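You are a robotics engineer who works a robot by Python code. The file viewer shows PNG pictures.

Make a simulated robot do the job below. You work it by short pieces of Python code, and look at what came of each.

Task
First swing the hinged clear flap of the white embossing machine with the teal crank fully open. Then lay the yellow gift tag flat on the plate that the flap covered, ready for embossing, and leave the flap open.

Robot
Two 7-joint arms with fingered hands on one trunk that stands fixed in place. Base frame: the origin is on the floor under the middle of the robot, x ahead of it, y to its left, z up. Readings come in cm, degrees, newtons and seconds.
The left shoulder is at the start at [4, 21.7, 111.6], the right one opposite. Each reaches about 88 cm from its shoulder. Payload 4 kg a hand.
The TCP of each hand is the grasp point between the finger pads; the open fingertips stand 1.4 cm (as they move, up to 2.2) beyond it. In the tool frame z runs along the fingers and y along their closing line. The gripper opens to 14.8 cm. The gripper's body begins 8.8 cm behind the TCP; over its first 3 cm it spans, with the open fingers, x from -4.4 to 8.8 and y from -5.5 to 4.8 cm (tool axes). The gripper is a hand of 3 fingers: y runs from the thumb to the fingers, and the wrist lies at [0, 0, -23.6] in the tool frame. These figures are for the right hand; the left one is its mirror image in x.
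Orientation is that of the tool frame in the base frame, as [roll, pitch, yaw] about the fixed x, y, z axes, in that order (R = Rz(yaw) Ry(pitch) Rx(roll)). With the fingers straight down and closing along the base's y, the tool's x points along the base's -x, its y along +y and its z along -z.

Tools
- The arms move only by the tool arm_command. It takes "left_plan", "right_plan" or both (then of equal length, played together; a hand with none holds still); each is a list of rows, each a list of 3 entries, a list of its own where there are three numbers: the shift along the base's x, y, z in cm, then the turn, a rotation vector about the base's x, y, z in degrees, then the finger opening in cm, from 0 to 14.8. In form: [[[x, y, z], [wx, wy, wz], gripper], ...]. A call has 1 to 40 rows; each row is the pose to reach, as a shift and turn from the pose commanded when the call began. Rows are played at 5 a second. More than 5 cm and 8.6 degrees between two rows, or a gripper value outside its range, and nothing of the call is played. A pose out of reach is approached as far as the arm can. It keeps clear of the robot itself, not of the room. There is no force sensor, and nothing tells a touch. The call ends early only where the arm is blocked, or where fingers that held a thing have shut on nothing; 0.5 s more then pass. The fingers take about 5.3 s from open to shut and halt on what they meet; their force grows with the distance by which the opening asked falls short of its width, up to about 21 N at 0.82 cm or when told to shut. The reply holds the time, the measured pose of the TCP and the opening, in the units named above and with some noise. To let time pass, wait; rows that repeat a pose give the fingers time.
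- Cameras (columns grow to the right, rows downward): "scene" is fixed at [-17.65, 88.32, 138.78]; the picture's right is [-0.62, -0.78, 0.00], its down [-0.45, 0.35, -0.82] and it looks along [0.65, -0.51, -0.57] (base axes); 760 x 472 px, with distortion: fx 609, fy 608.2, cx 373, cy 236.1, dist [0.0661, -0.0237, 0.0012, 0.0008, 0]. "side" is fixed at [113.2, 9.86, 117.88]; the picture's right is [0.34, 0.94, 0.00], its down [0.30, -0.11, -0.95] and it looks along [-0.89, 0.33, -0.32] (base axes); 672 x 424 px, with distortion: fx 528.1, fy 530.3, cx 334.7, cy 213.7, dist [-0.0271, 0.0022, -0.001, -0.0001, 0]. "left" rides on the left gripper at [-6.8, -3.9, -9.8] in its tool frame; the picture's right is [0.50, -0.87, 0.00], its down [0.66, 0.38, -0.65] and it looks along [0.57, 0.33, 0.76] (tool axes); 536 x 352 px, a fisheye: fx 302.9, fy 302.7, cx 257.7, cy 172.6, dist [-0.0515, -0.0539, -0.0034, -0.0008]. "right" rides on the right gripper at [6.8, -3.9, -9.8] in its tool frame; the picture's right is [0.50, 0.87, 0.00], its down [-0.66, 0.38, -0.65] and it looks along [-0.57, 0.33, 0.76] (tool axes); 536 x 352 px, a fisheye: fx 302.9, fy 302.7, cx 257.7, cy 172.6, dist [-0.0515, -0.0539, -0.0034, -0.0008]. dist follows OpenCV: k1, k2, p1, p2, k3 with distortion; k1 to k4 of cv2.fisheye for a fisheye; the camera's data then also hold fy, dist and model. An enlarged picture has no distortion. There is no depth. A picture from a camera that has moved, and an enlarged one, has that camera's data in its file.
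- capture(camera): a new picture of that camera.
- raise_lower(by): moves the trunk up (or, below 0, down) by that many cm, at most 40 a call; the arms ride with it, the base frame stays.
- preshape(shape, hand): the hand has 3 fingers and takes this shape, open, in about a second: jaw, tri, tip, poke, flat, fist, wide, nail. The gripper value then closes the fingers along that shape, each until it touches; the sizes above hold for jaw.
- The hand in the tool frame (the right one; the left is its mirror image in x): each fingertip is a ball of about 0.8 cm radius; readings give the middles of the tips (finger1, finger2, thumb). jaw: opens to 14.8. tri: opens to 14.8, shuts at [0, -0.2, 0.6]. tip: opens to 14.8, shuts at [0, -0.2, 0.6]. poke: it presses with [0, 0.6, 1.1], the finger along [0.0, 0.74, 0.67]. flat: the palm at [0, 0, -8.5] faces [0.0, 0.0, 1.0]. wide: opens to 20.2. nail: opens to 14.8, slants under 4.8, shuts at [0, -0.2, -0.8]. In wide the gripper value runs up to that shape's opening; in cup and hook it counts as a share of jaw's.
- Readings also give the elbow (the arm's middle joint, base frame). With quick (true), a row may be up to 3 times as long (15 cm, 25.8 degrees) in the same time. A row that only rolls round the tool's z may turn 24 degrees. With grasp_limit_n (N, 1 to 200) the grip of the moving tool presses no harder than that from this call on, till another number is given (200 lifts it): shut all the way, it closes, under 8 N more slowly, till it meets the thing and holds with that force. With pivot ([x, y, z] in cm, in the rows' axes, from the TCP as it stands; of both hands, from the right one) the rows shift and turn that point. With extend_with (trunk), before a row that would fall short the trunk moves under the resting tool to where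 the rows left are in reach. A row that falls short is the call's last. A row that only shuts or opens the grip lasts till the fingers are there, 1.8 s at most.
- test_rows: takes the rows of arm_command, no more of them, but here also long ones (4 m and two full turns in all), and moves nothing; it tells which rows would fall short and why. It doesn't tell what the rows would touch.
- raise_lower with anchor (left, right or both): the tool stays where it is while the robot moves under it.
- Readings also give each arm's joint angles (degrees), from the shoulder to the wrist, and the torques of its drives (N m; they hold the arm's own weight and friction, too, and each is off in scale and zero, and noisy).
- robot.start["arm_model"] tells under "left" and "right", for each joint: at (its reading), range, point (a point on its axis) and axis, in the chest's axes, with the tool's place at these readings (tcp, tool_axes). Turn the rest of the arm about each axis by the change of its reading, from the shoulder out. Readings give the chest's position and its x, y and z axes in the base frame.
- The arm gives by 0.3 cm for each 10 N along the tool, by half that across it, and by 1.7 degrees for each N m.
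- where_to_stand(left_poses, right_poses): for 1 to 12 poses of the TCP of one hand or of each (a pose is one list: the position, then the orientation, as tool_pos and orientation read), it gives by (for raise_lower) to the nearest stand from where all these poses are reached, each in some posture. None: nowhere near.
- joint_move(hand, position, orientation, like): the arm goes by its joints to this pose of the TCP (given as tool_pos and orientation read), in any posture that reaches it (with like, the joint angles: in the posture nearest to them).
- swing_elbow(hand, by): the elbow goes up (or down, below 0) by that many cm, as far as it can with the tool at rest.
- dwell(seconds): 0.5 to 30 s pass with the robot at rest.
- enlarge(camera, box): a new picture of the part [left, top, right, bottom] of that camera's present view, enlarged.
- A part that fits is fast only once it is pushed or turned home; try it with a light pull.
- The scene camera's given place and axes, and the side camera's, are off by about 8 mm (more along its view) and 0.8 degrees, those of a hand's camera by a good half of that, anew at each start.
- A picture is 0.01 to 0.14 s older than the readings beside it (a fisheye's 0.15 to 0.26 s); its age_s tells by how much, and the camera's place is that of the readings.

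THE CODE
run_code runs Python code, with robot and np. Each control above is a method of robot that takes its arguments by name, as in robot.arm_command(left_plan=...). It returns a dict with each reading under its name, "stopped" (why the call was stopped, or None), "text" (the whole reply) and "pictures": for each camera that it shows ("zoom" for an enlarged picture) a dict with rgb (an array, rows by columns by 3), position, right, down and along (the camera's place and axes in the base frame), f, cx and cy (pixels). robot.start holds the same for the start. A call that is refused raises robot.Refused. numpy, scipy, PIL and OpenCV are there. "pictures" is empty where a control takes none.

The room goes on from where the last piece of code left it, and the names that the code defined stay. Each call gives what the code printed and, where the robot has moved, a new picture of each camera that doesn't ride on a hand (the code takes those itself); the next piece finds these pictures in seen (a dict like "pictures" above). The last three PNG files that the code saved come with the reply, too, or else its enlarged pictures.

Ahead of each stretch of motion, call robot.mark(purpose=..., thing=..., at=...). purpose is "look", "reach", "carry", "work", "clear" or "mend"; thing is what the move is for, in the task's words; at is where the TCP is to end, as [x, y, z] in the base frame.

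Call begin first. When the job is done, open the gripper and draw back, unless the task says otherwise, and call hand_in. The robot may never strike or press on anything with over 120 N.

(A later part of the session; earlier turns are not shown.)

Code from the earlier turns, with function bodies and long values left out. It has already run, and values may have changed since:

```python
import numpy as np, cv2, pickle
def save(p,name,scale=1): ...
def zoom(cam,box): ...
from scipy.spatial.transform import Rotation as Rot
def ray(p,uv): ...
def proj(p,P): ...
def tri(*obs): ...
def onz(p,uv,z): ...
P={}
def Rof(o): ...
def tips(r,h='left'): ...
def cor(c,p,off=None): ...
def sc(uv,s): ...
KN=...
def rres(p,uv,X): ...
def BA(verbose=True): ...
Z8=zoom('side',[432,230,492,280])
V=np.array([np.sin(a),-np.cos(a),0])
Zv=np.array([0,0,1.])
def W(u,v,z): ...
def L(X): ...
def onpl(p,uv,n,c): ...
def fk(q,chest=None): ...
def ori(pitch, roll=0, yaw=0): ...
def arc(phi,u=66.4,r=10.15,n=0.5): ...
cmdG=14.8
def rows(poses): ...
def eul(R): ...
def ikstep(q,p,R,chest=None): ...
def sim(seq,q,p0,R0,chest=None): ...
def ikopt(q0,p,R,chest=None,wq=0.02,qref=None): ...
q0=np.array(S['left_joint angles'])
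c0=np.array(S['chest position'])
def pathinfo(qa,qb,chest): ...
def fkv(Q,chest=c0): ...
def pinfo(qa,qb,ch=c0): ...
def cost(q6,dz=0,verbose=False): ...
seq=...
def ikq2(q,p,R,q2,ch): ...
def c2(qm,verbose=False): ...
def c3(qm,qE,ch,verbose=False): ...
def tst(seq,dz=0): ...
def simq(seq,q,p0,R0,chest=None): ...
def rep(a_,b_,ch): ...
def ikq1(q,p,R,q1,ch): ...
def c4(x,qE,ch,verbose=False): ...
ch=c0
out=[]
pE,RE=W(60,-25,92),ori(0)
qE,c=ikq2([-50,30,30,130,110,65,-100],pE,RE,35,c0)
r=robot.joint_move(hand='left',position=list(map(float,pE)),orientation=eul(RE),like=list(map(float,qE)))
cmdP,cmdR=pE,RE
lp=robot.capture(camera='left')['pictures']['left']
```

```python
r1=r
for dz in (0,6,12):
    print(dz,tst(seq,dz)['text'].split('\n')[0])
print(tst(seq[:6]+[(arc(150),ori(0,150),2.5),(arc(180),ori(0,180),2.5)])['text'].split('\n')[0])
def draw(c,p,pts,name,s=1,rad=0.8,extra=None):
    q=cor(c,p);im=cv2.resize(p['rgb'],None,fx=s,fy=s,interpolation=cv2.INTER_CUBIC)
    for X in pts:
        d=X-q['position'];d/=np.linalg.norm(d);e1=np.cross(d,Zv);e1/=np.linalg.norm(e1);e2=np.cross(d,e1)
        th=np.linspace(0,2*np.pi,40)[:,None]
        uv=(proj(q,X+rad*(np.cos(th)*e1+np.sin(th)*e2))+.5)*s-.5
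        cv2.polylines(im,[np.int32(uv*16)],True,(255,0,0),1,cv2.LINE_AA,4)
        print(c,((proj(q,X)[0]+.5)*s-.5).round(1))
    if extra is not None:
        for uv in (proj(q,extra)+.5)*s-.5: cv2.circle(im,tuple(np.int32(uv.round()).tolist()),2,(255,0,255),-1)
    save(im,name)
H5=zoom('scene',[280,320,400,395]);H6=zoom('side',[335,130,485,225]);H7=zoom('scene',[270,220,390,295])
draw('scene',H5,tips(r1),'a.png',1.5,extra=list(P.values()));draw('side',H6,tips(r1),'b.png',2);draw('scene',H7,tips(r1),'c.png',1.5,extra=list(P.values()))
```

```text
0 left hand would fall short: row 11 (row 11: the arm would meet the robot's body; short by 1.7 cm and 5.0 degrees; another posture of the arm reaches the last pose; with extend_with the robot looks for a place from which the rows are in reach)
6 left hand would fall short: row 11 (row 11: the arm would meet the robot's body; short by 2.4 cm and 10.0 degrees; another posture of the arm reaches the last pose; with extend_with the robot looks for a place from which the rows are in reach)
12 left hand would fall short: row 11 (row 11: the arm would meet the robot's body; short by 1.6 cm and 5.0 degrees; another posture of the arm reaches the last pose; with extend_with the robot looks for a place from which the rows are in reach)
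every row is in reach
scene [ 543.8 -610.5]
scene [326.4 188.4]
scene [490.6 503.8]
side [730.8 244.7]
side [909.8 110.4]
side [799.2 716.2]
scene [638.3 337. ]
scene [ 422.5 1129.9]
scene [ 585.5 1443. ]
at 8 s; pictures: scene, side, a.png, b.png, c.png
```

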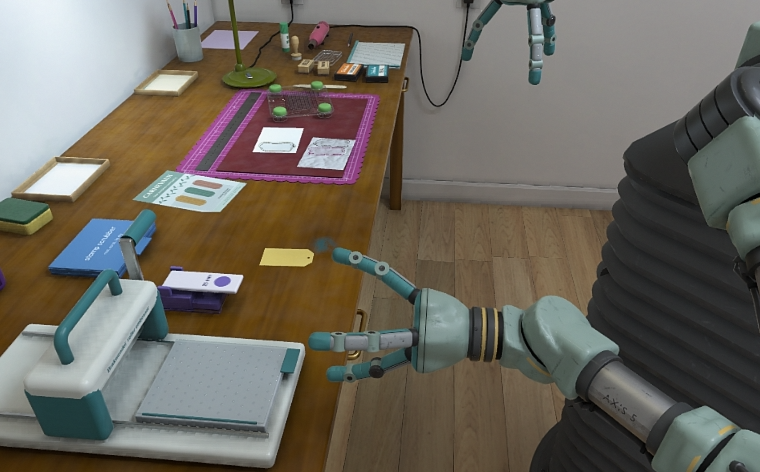

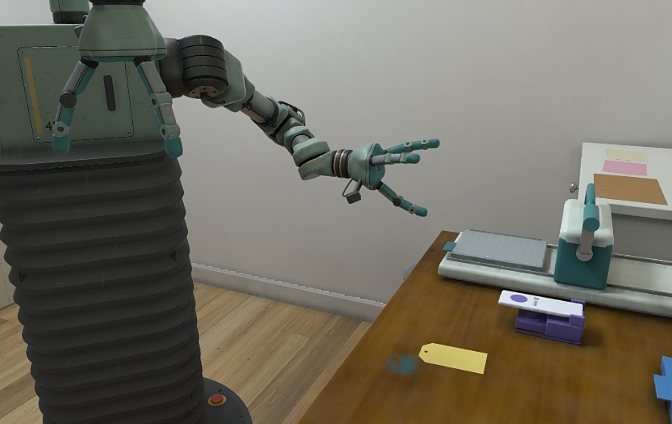

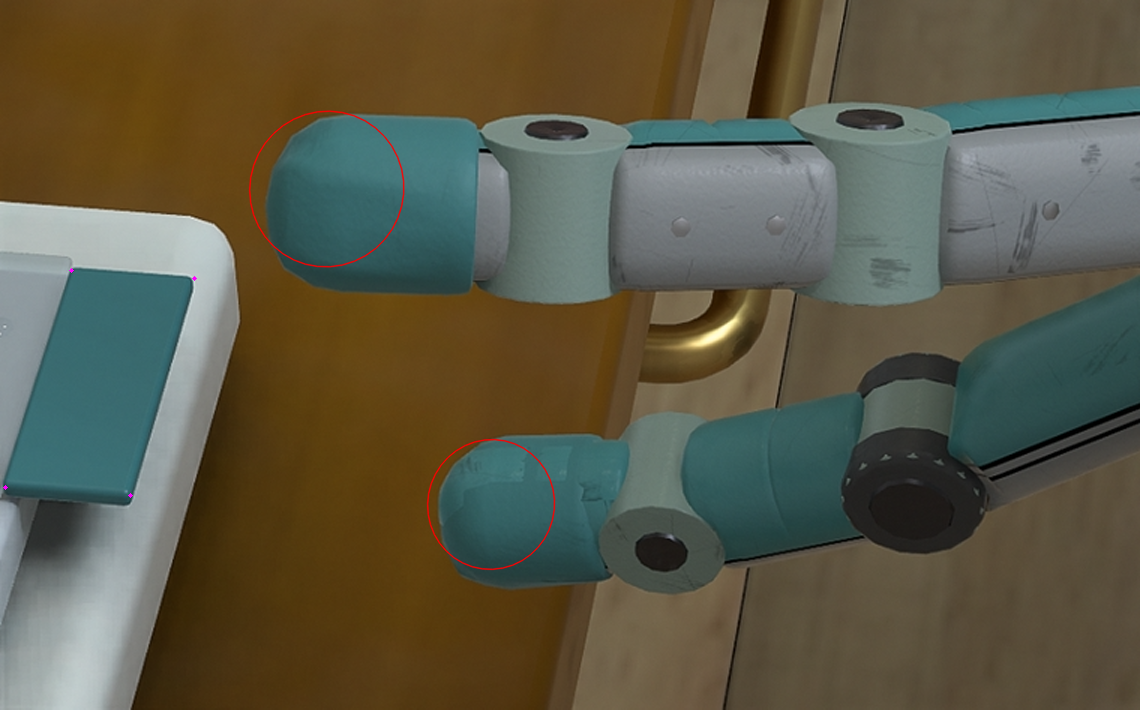

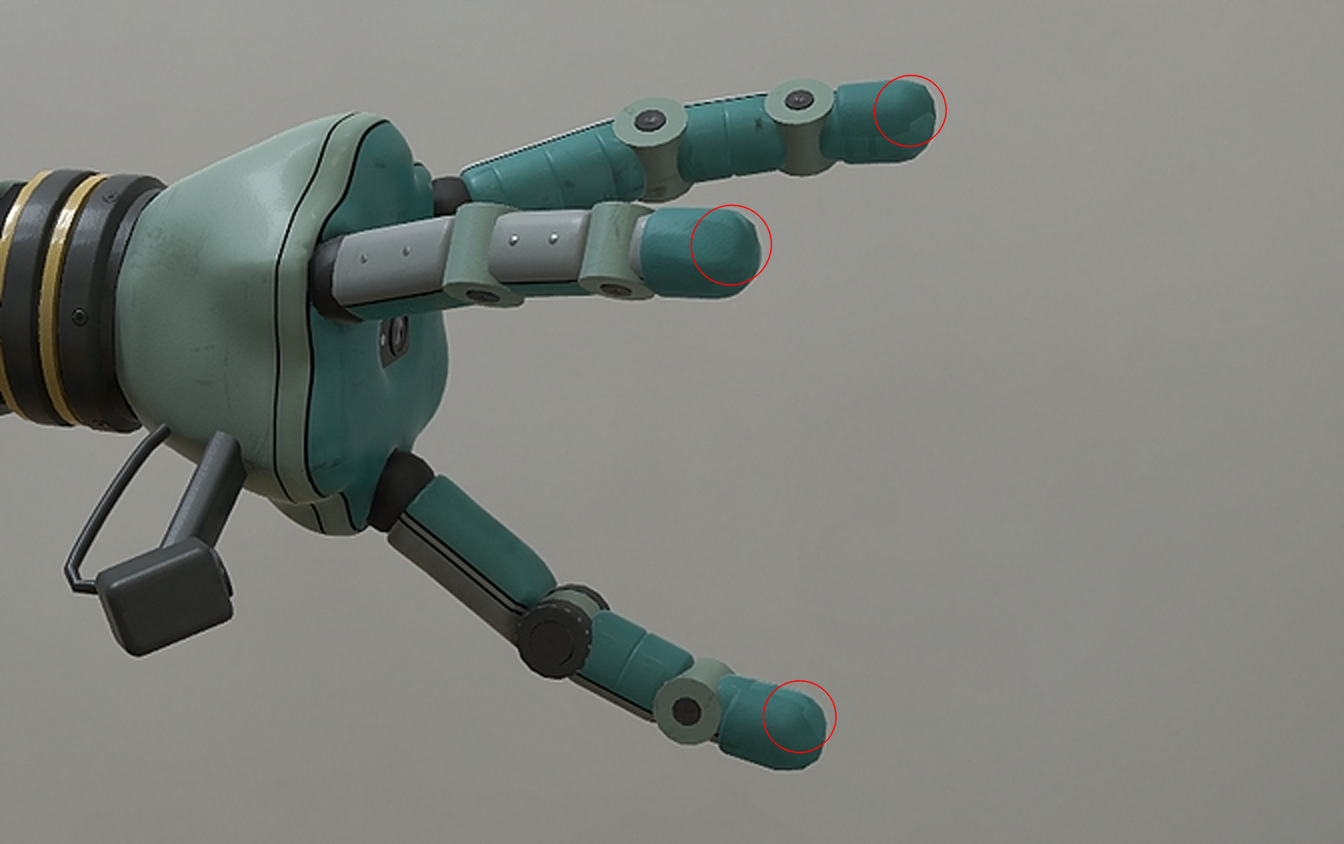

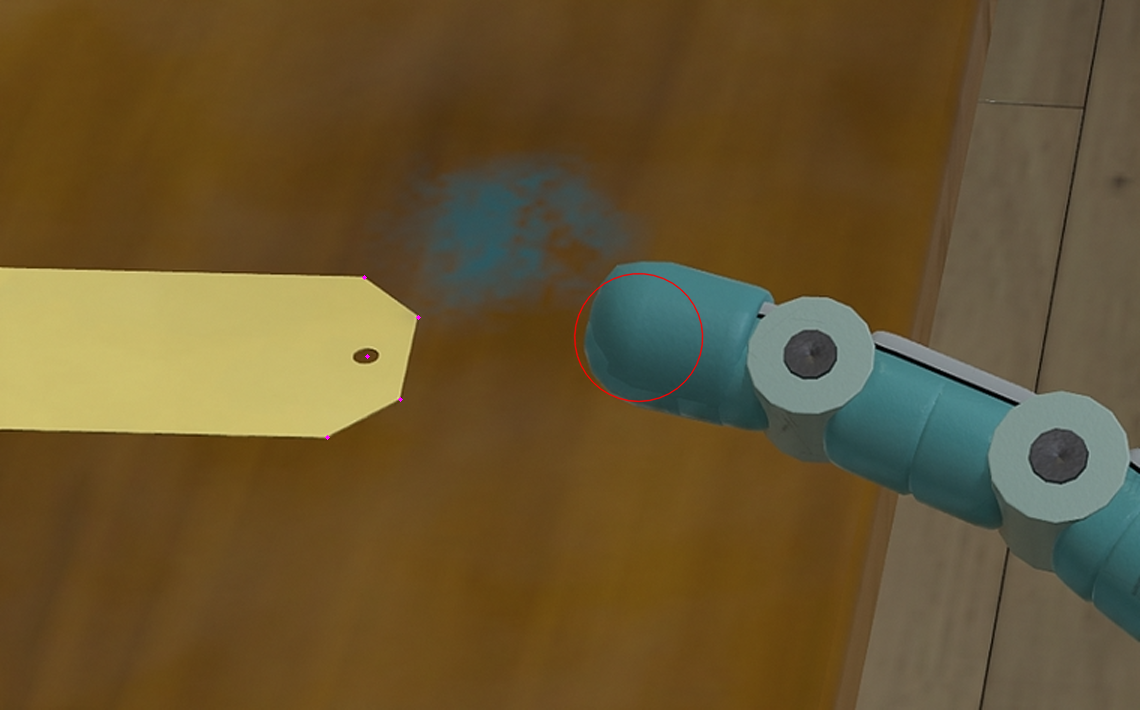

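```python
t1=tips(r1);z1_=Rof(r1['left_orientation'])[:,2]
KN0=[k+(-Zv,) for k in KN]+[('scene',H5,sc((346,203),1.5),t1[1],.1,z1_),('scene',H5,sc((505,511),1.5),t1[2],.1,z1_),('scene',H7,sc((651,333),1.5),t1[0],.1,z1_),
('side',H6,sc((721,253),2),t1[0],.1,z1_),('side',H6,sc((899,121),2),t1[1],.1,z1_),('side',H6,sc((789,729),2),t1[2],.1,z1_)]
for d in (0,-0.3,-0.15):
    KN=[(c,p,uv,X+d*z,w) for c,p,uv,X,w,z in KN0];BA(False);print(d,L(P['tab_out_free']),L(P['hinge_near']),L(P['tagA']))
from scipy.interpolate import PchipInterpolator
def path(wps,ns,ease=True):
    # smooth rows through waypoints (pos,R,g); ns rows for each leg
    T=np.r_[0,np.cumsum(ns)]
    Y=np.array([np.r_[cmdP,0,0,0]]+[np.r_[p,Rot.from_matrix(R@cmdR.T).as_rotvec()] for p,R,g in wps])
    G=[cmdG]+[g for p,R,g in wps]
    f=PchipInterpolator(np.r_[-1,T,T[-1]+1],np.vstack([Y[:1],Y,Y[-1:]])) if ease else PchipInterpolator(T,Y)
    return [(f(t)[:3],Rot.from_rotvec(f(t)[3:]).as_matrix()@cmdR,np.interp(t,T,G)) for t in range(1,T[-1]+1)]
def show(r):
    print('t',r['t'],'stopped',r['stopped'],'tcp',L(r['left_tool_pos']),'cmd',L(cmdP),'rot err',L(np.degrees(Rot.from_matrix(Rof(r['left_orientation'])@cmdR.T).as_rotvec())),'g',r['left_gripper_width'])
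    print('tips',r['left_fingertips'],'\n',L(tips(r)));print(r['left_joint angles'],r['left_joint torques'],r['left_elbow'],r['chest position'])
def go(poses,**kw):
    global cmdP,cmdR,cmdG
    r=robot.arm_command(left_plan=rows(poses),**kw)
    cmdP,cmdR,cmdG=poses[-1]
    show(r)
    if r['stopped'] or 'short' in r['text']: print(r['text'])
    return r
r2=go(path([(W(63.3,-19.4,81.1),ori(10),2.5)],[23]))
H8=zoom('side',[385,210,497,280]);H9=zoom('scene',[265,325,385,400])
draw('side',H8,tips(r2),'a.png',2,extra=list(P.values()));draw('scene',H9,tips(r2),'b.png',1.5,extra=list(P.values()))
lp2=robot.capture(camera='left')['pictures']['left'];draw('left',lp2,tips(r2),'c.png',2,extra=[P[k] for k in P if k[:3]=='tab'])
```

```text
cost 15.846126871033704 {'scene': array([ 0.49,  0.19, -0.68,  0.06, -0.17,  0.56]), 'side': array([-0.24, -0.68,  1.12, -0.54, -0.09,  0.15]), 'right': array([-0.15,  0.22, -0.71, -0.21,  0.12,  0.07]), 'left': array([-0.,  0.,  0., -0.,  0.,  0.])}
0 [ 66.54 -17.35  79.7 ] [ 69.19 -29.61  79.76] [79.25 11.19 75.21]
cost 14.82493587436253 {'scene': array([ 0.35,  0.1 , -0.72,  0.05,  0.08,  0.05]), 'side': array([-0.12, -0.57,  1.25, -0.35, -0.31,  0.62]), 'right': array([-0.21,  0.1 , -0.86, -0.06,  0.13,  0.04]), 'left': array([-0.,  0., -0.,  0.,  0., -0.])}
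-0.3 [ 66.18 -17.34  79.72] [ 68.81 -29.61  79.74] [78.87 11.17 75.18]
cost 13.146719164488333 {'scene': array([ 0.42,  0.15, -0.7 ,  0.05, -0.04,  0.31]), 'side': array([-0.18, -0.62,  1.19, -0.44, -0.2 ,  0.39]), 'right': array([-0.18,  0.16, -0.79, -0.13,  0.12,  0.05]), 'left': array([-0.,  0.,  0.,  0.,  0.,  0.])}
-0.15 [ 66.36 -17.34  79.71] [ 69.   -29.61  79.75] [79.06 11.18 75.2 ]
t 13.0 stopped None tcp [ 63.33 -19.54  81.1 ] cmd [ 63.3 -19.4  81.1] rot err [ 0.2 -0.   0.1] g 2.65
tips [[-1.66, 0.97, 0.39], [1.74, 1.05, 0.41], [0.0, -1.68, 0.49]] 
 [[ 63.88 -17.88  81.98]
 [ 63.91 -21.28  82.07]
 [ 63.52 -19.55  79.36]]
[-42.1, 34.6, 20.8, 127.6, 124.8, 61.6, -113.9] [-1.55, 8.13, 6.28, 3.7, -0.55, -0.23, 0.02] [-13.49, 43.37, 87.89] [0.25, 0.21, 111.7]
side [545.6 301.7]
side [602.5 225.3]
side [541.6 416.3]
scene [491.1 154.1]
scene [442.6 328.1]
scene [505.9 377.3]
left [432.1 280.8]
left [511.8 384.4]
left [583.7 282.6]
at 13 s; pictures: scene, side, a.png, b.png, c.png
```

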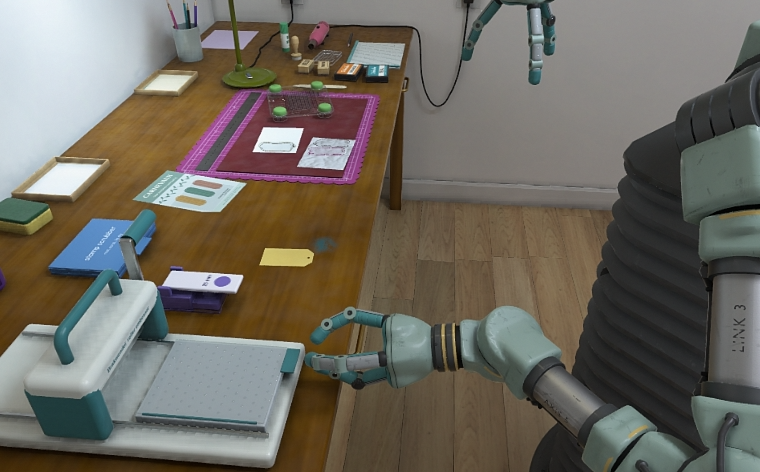

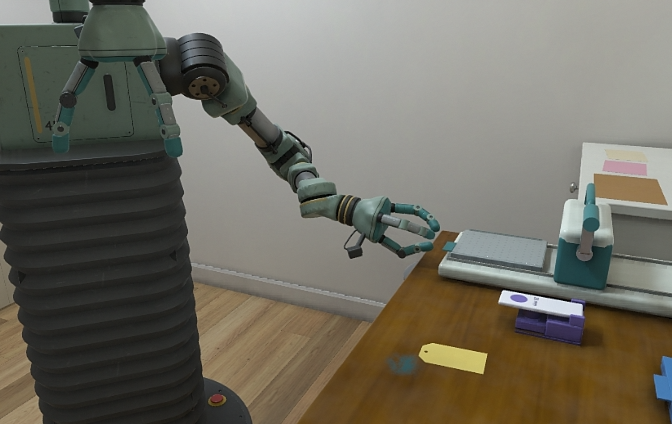

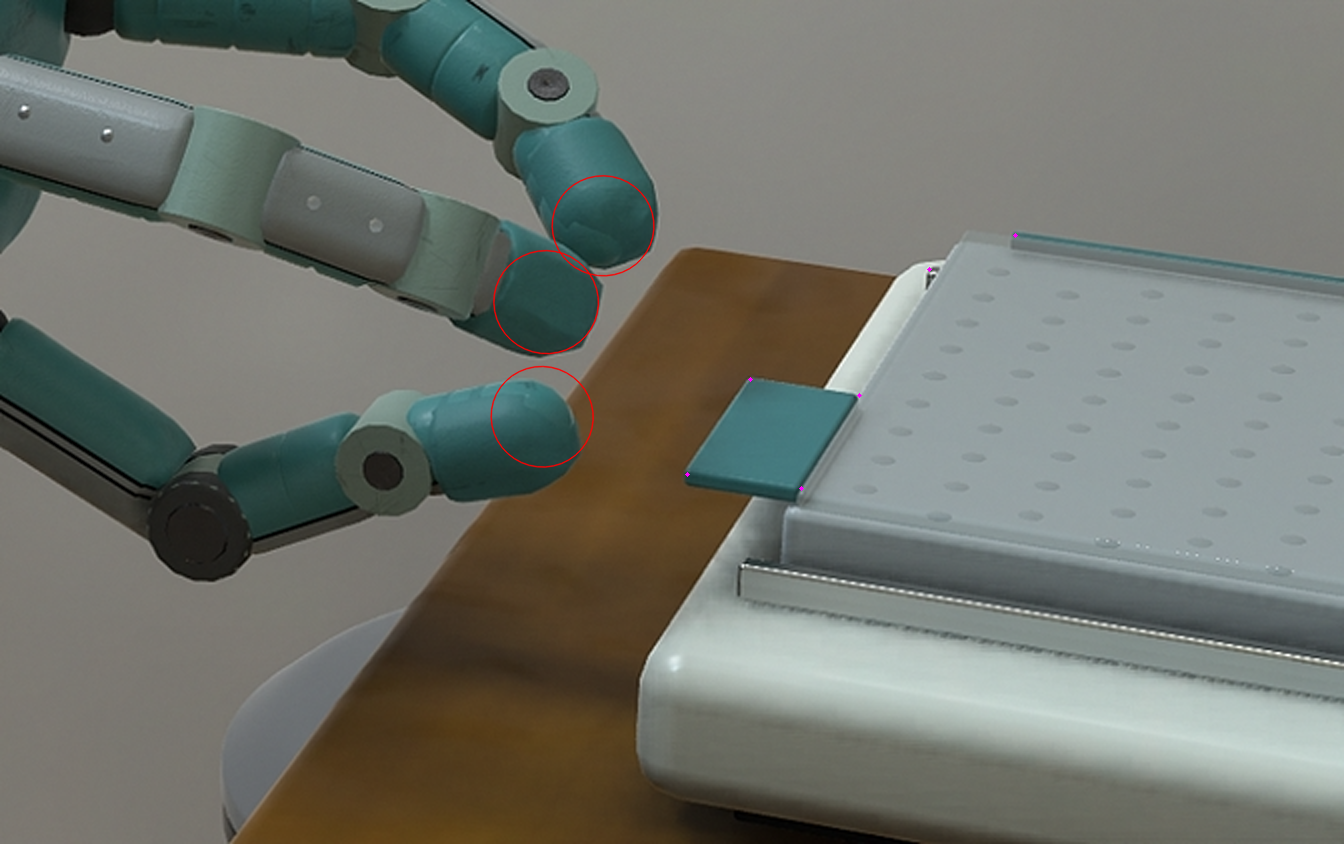

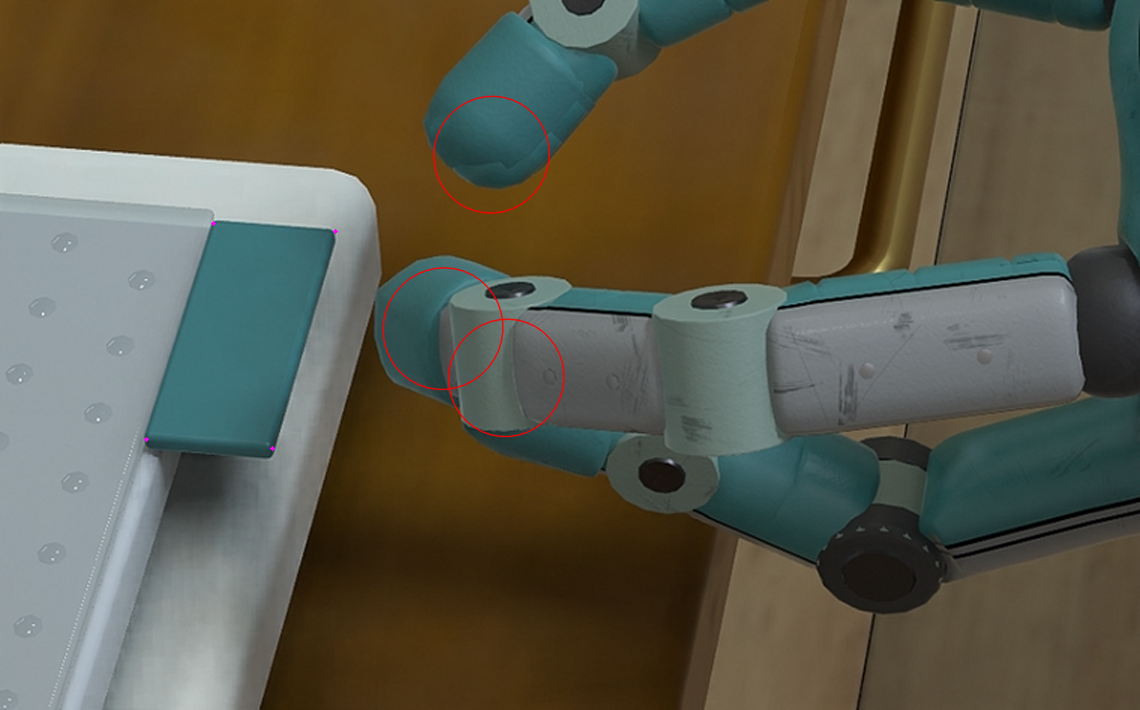

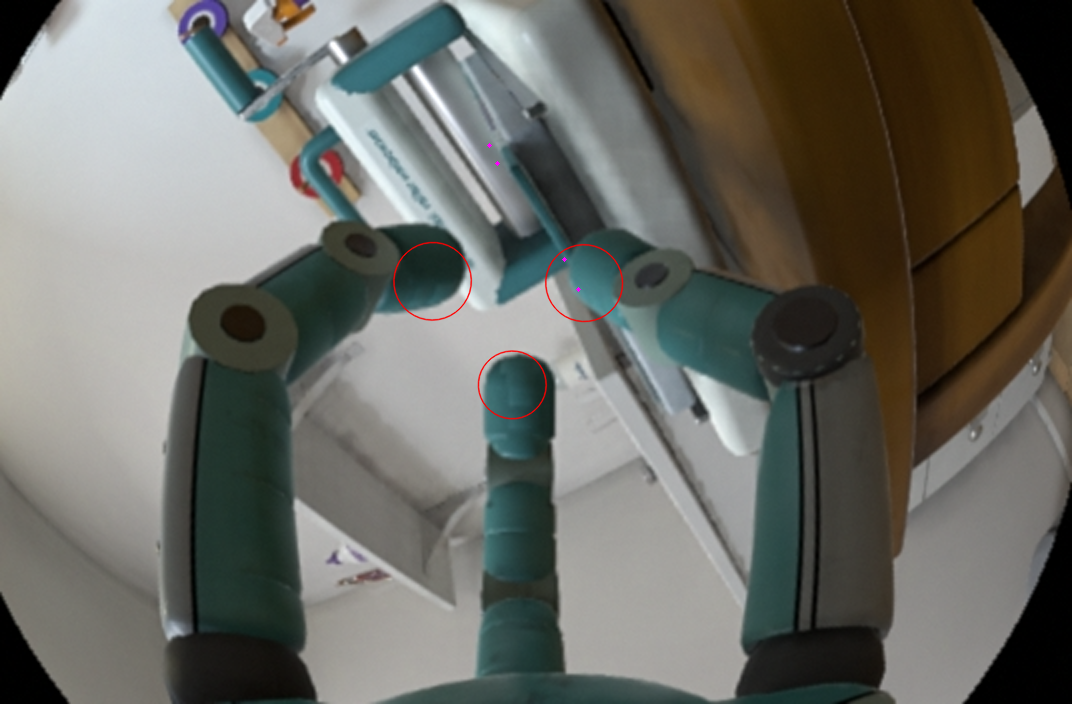

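```python
rr=[robot.capture(camera='side') for i in range(3)]
print(rr[0].keys());print(rr[0]['text'])
h8=cor('side',H8)
for n,uv in dict(c=(522,439),top=(527,381),front=(580,450),bot=(515,497),kn=(203,580),dk=(383,515)).items(): print(n,L(onpl(h8,sc(uv,2),V,-19.5)))
z8=cor('side',Z8);vt=L(P['tab_in_free'])[1]
for n,uv,dv in [('tab out top',(334,324),0),('tab out bot',(334,342),0),('plate top',(477,374),0.3),('rail bot',(411,503),.85)]:
    print(n,L(onpl(z8,sc(uv,2),V,vt+dv)))
LZ=zoom('left',[230,30,380,180]);draw('left',LZ,tips(r2),'a.png',2,extra=[P[k] for k in P if k[:3]=='tab'])
```

```text
dict_keys(['stopped', 'text', 'taken', 'pictures'])
taken
c [ 63.23 -19.5   78.94]
top [ 63.26 -19.5   79.94]
front [ 64.17 -19.5   78.91]
bot [ 63.17 -19.5   77.92]
kn [ 58.05 -19.5   75.56]
dk [ 61.02 -19.5   77.24]
tab out top [ 66.31 -17.4   79.71]
tab out bot [ 66.33 -17.4   79.5 ]
plate top [ 67.96 -17.1   79.52]
rail bot [ 67.46 -16.55  78.13]
left [-65.  827.6]
left [ 176.5 1140.4]
left [393.4 833.8]
at 13 s; pictures: a.png
```

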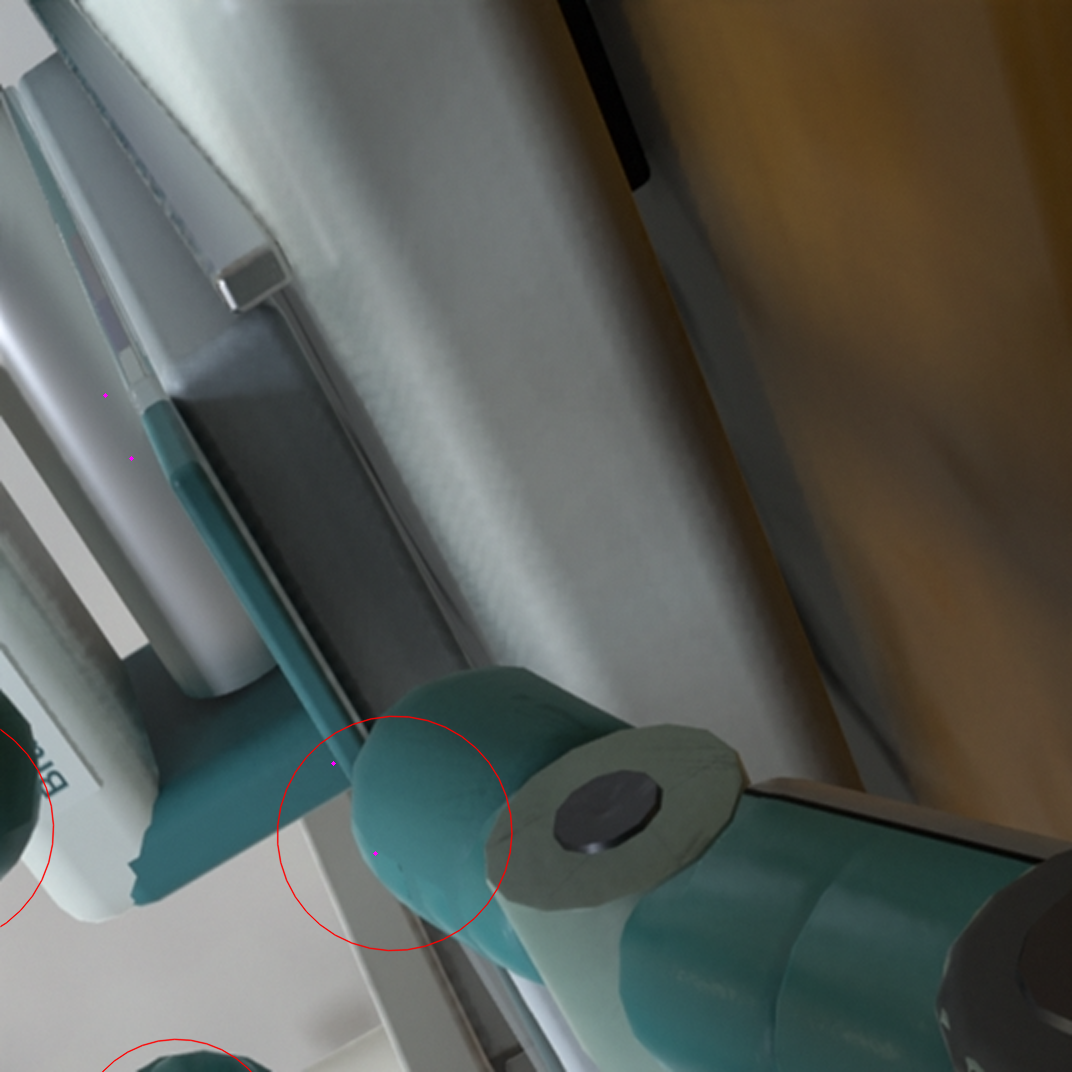

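```python
TH=np.array([0,-2.14,0.31])
def thumb(u,z,pitch,v=-19.4,roll=0,g=2.5):
    R=ori(pitch,roll);return (W(u,v,z)-R@TH,R,g)
robot.mark(purpose='work',thing='hinged clear flap',at=list(map(float,arc(110))))
r3=go(path([thumb(65.2,78.7,16),thumb(65.8,78.82,15.5),thumb(66.15,79.2,12),thumb(66.5,80.0,4,roll=5)],[4,3,3,4]))
H8=zoom('side',[395,210,507,280]);H9=zoom('scene',[245,325,365,400])
draw('side',H8,tips(r3),'a.png',2,extra=list(P.values()));draw('scene',H9,tips(r3),'b.png',1.5,extra=list(P.values()))
LZ=zoom('left',[180,60,360,240]);draw('left',LZ,tips(r3),'c.png',1.5)
```

```text
t 16.2 stopped None tcp [ 66.32 -19.61  82.13] cmd [ 66.34 -19.59  82.15] rot err [ 0.09 -0.38  0.02] g 2.42
tips [[-1.84, 1.03, 0.55], [1.81, 1.21, 0.62], [-0.03, -1.97, 0.62]] 
 [[ 66.96 -17.87  83.27]
 [ 67.01 -21.52  83.13]
 [ 66.79 -19.41  80.13]]
[-37.0, 32.6, 22.7, 121.4, 121.6, 53.4, -104.6] [-1.05, 8.21, 7.02, 3.73, -0.62, -0.21, 0.02] [-11.69, 42.42, 85.96] [0.26, 0.21, 111.72]
side [627.1 252.6]
side [683.6 185. ]
side [626.5 405.3]
scene [456.6  70.7]
scene [394.7 267.9]
scene [462.8 314.1]
left [158.3 363.7]
left [328.1 591.2]
left [507.8 365.6]
at 16 s; pictures: scene, side, a.png, b.png, c.png
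```

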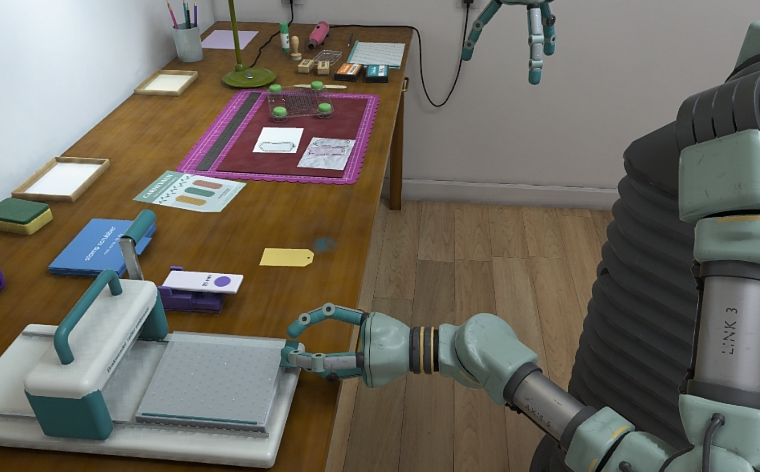

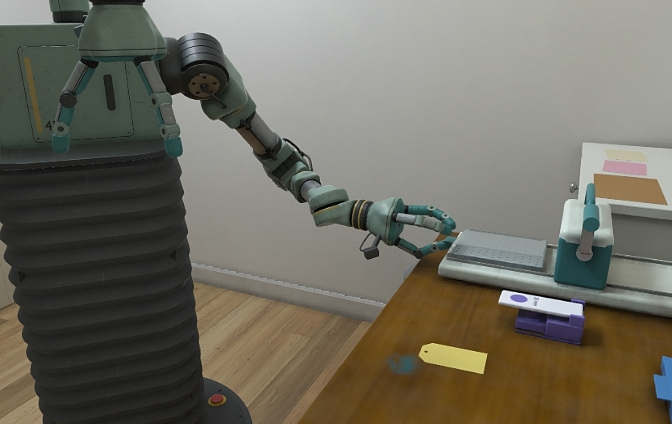

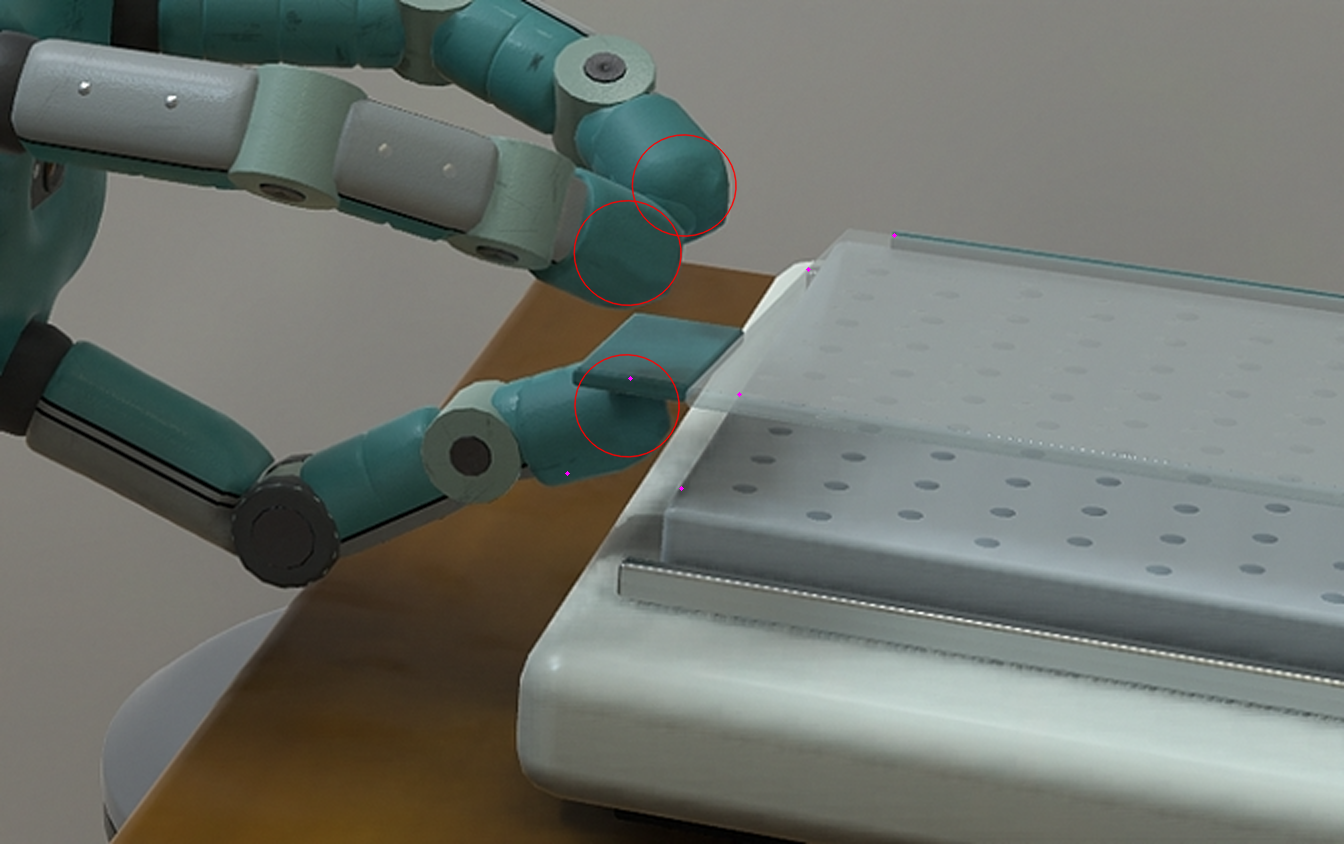

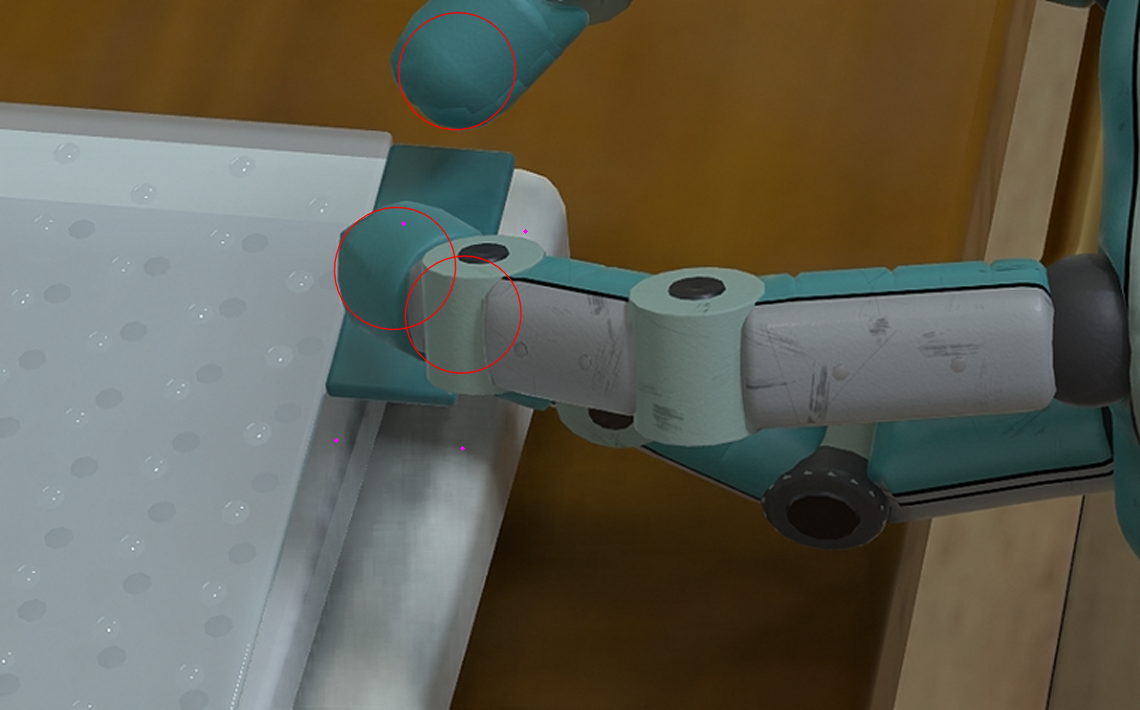

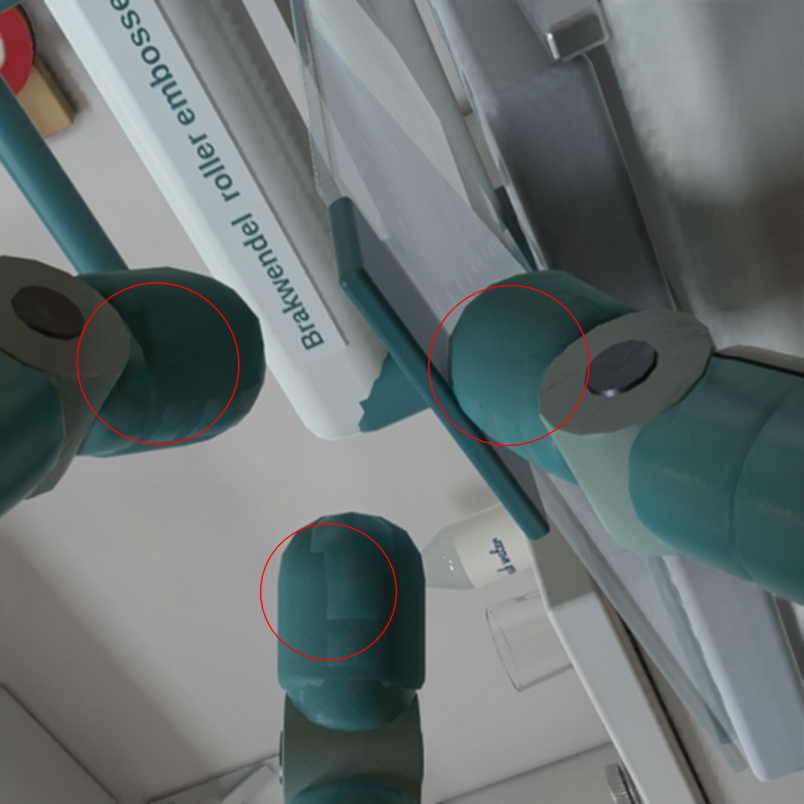

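```python
HV,HZ=-29.61,79.62
def arcpose(f,u=66.75,g=2.5,pitch=2,n=1.1): return (arc(f,u,10.1,n),ori(pitch,f),g)
fs=PchipInterpolator([-1,0,2,12,14,15],[8,8,17,83,92,92])(np.arange(1,15))
r4=go([arcpose(f,u=np.interp(f,[8,30],[66.34,66.75]),pitch=np.interp(f,[8,30],[4,2])) for f in fs])
def flapang(box_scene=[190,300,330,388]):
    a=zoom('scene',box_scene);b=zoom('side',[410,155,550,243]);c=zoom('left',[180,60,360,240])
    ex=[arc(f,66.36,12.27,0) for f in range(80,141,5)]
    draw('scene',a,[],'a.png',1.5,extra=ex);draw('side',b,[],'b.png',1.5,extra=ex);draw('left',c,[],'c.png',1.5)
    return a,b,c
fa=flapang()
```

```text
t 19.7 stopped None tcp [ 66.79 -31.09  89.72] cmd [ 66.75 -31.06  89.68] rot err [-0.23 -0.15 -0.13] g 2.39
tips [[-1.84, 1.03, 0.55], [1.81, 1.21, 0.62], [0.06, -2.14, 0.6]] 
 [[ 67.41 -32.18  91.5 ]
 [ 67.34 -32.22  87.84]
 [ 67.38 -28.94  89.72]]
[-47.9, 28.9, 50.1, 121.7, 150.1, 32.3, -24.0] [-4.53, 8.33, 8.26, 3.15, -0.21, -0.2, 0.03] [-17.46, 41.37, 89.77] [0.26, 0.21, 111.51]
at 20 s; pictures: scene, side, a.png, b.png, c.png
```

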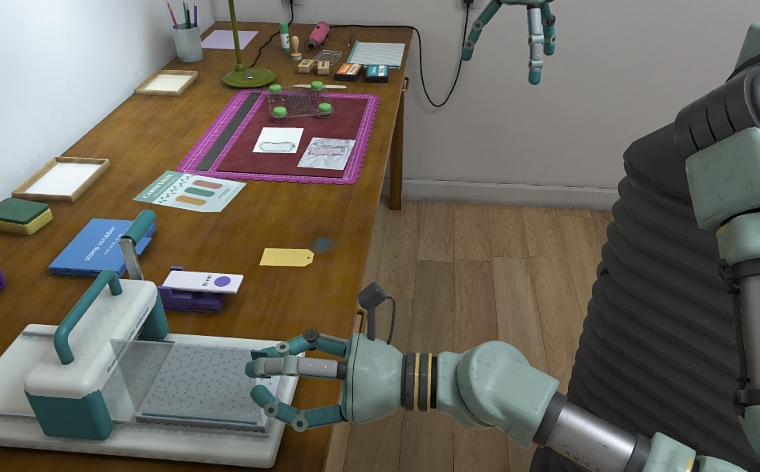

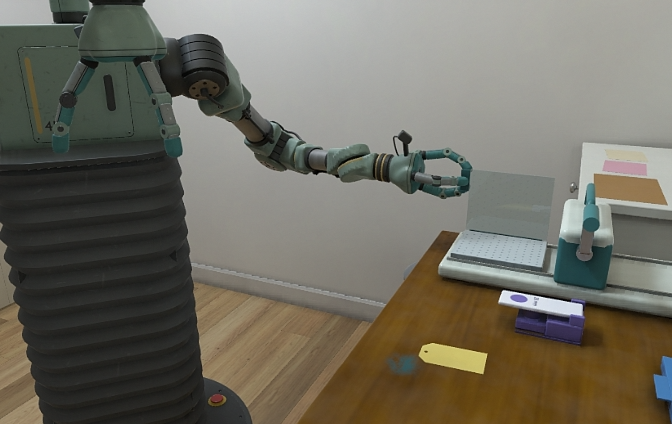

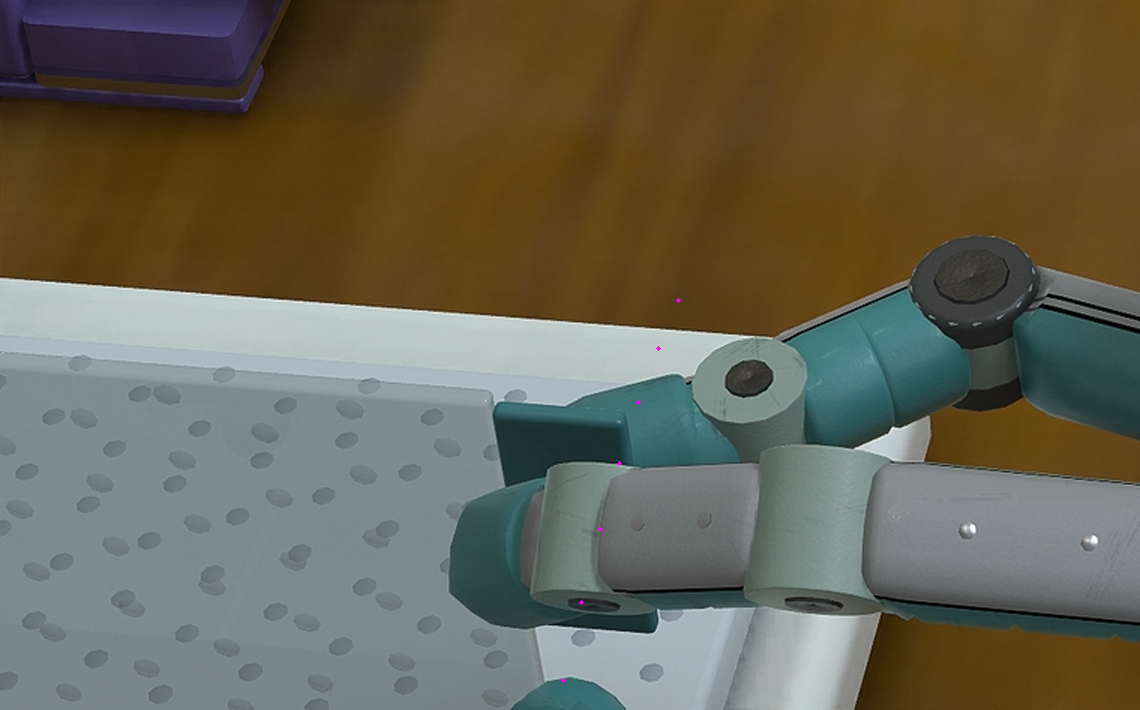

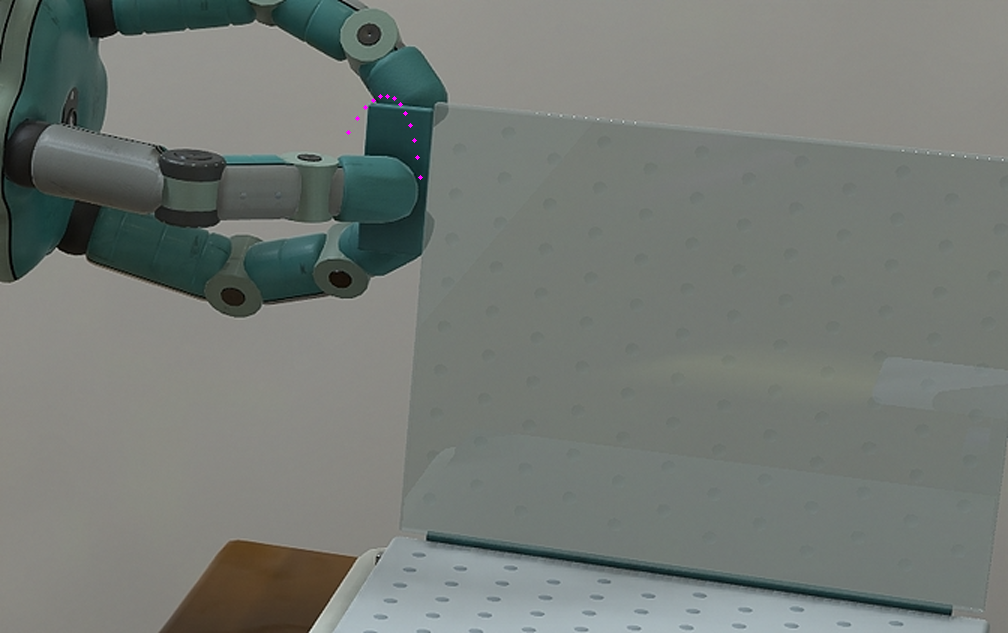

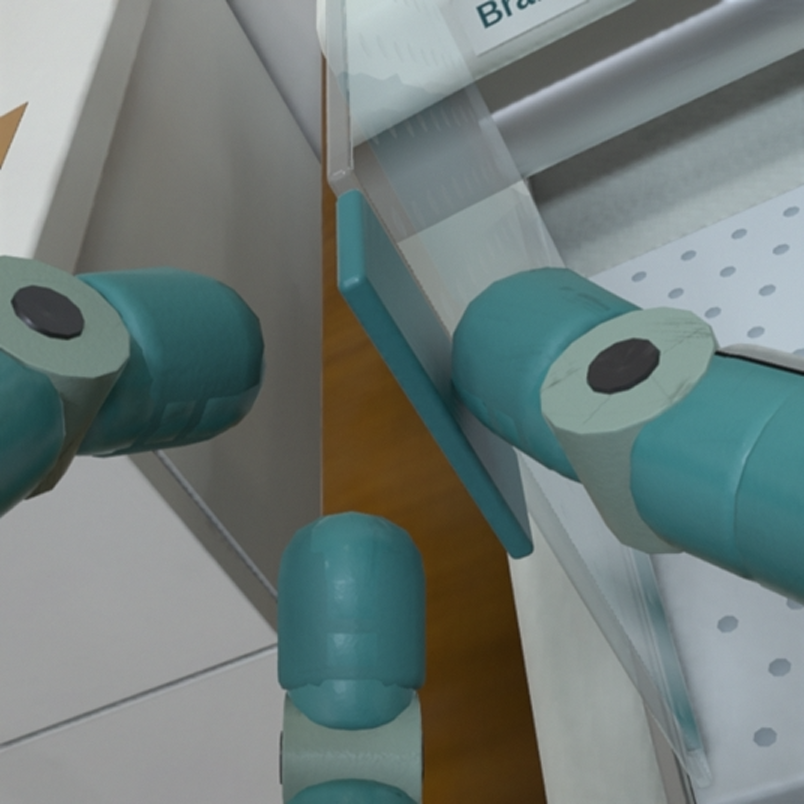

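```python
r5=go([arcpose(f) for f in (95,99,102)])
fa=flapang([190,320,330,408])
```

```text
t 20.8 stopped None tcp [ 66.74 -32.88  89.37] cmd [ 66.75 -32.79  89.27] rot err [-0.02 -0.08 -0.12] g 2.39
tips [[-1.84, 1.03, 0.55], [1.81, 1.21, 0.62], [0.06, -2.14, 0.6]] 
 [[ 67.35 -34.27  90.93]
 [ 67.29 -33.69  87.33]
 [ 67.35 -30.78  89.74]]
[-49.2, 28.3, 51.7, 119.2, 150.4, 28.1, -11.2] [-3.96, 7.45, 7.98, 3.21, -0.24, -0.29, 0.07] [-18.45, 40.75, 90.01] [0.26, 0.22, 111.51]
at 21 s; pictures: scene, side, a.png, b.png, c.png
```

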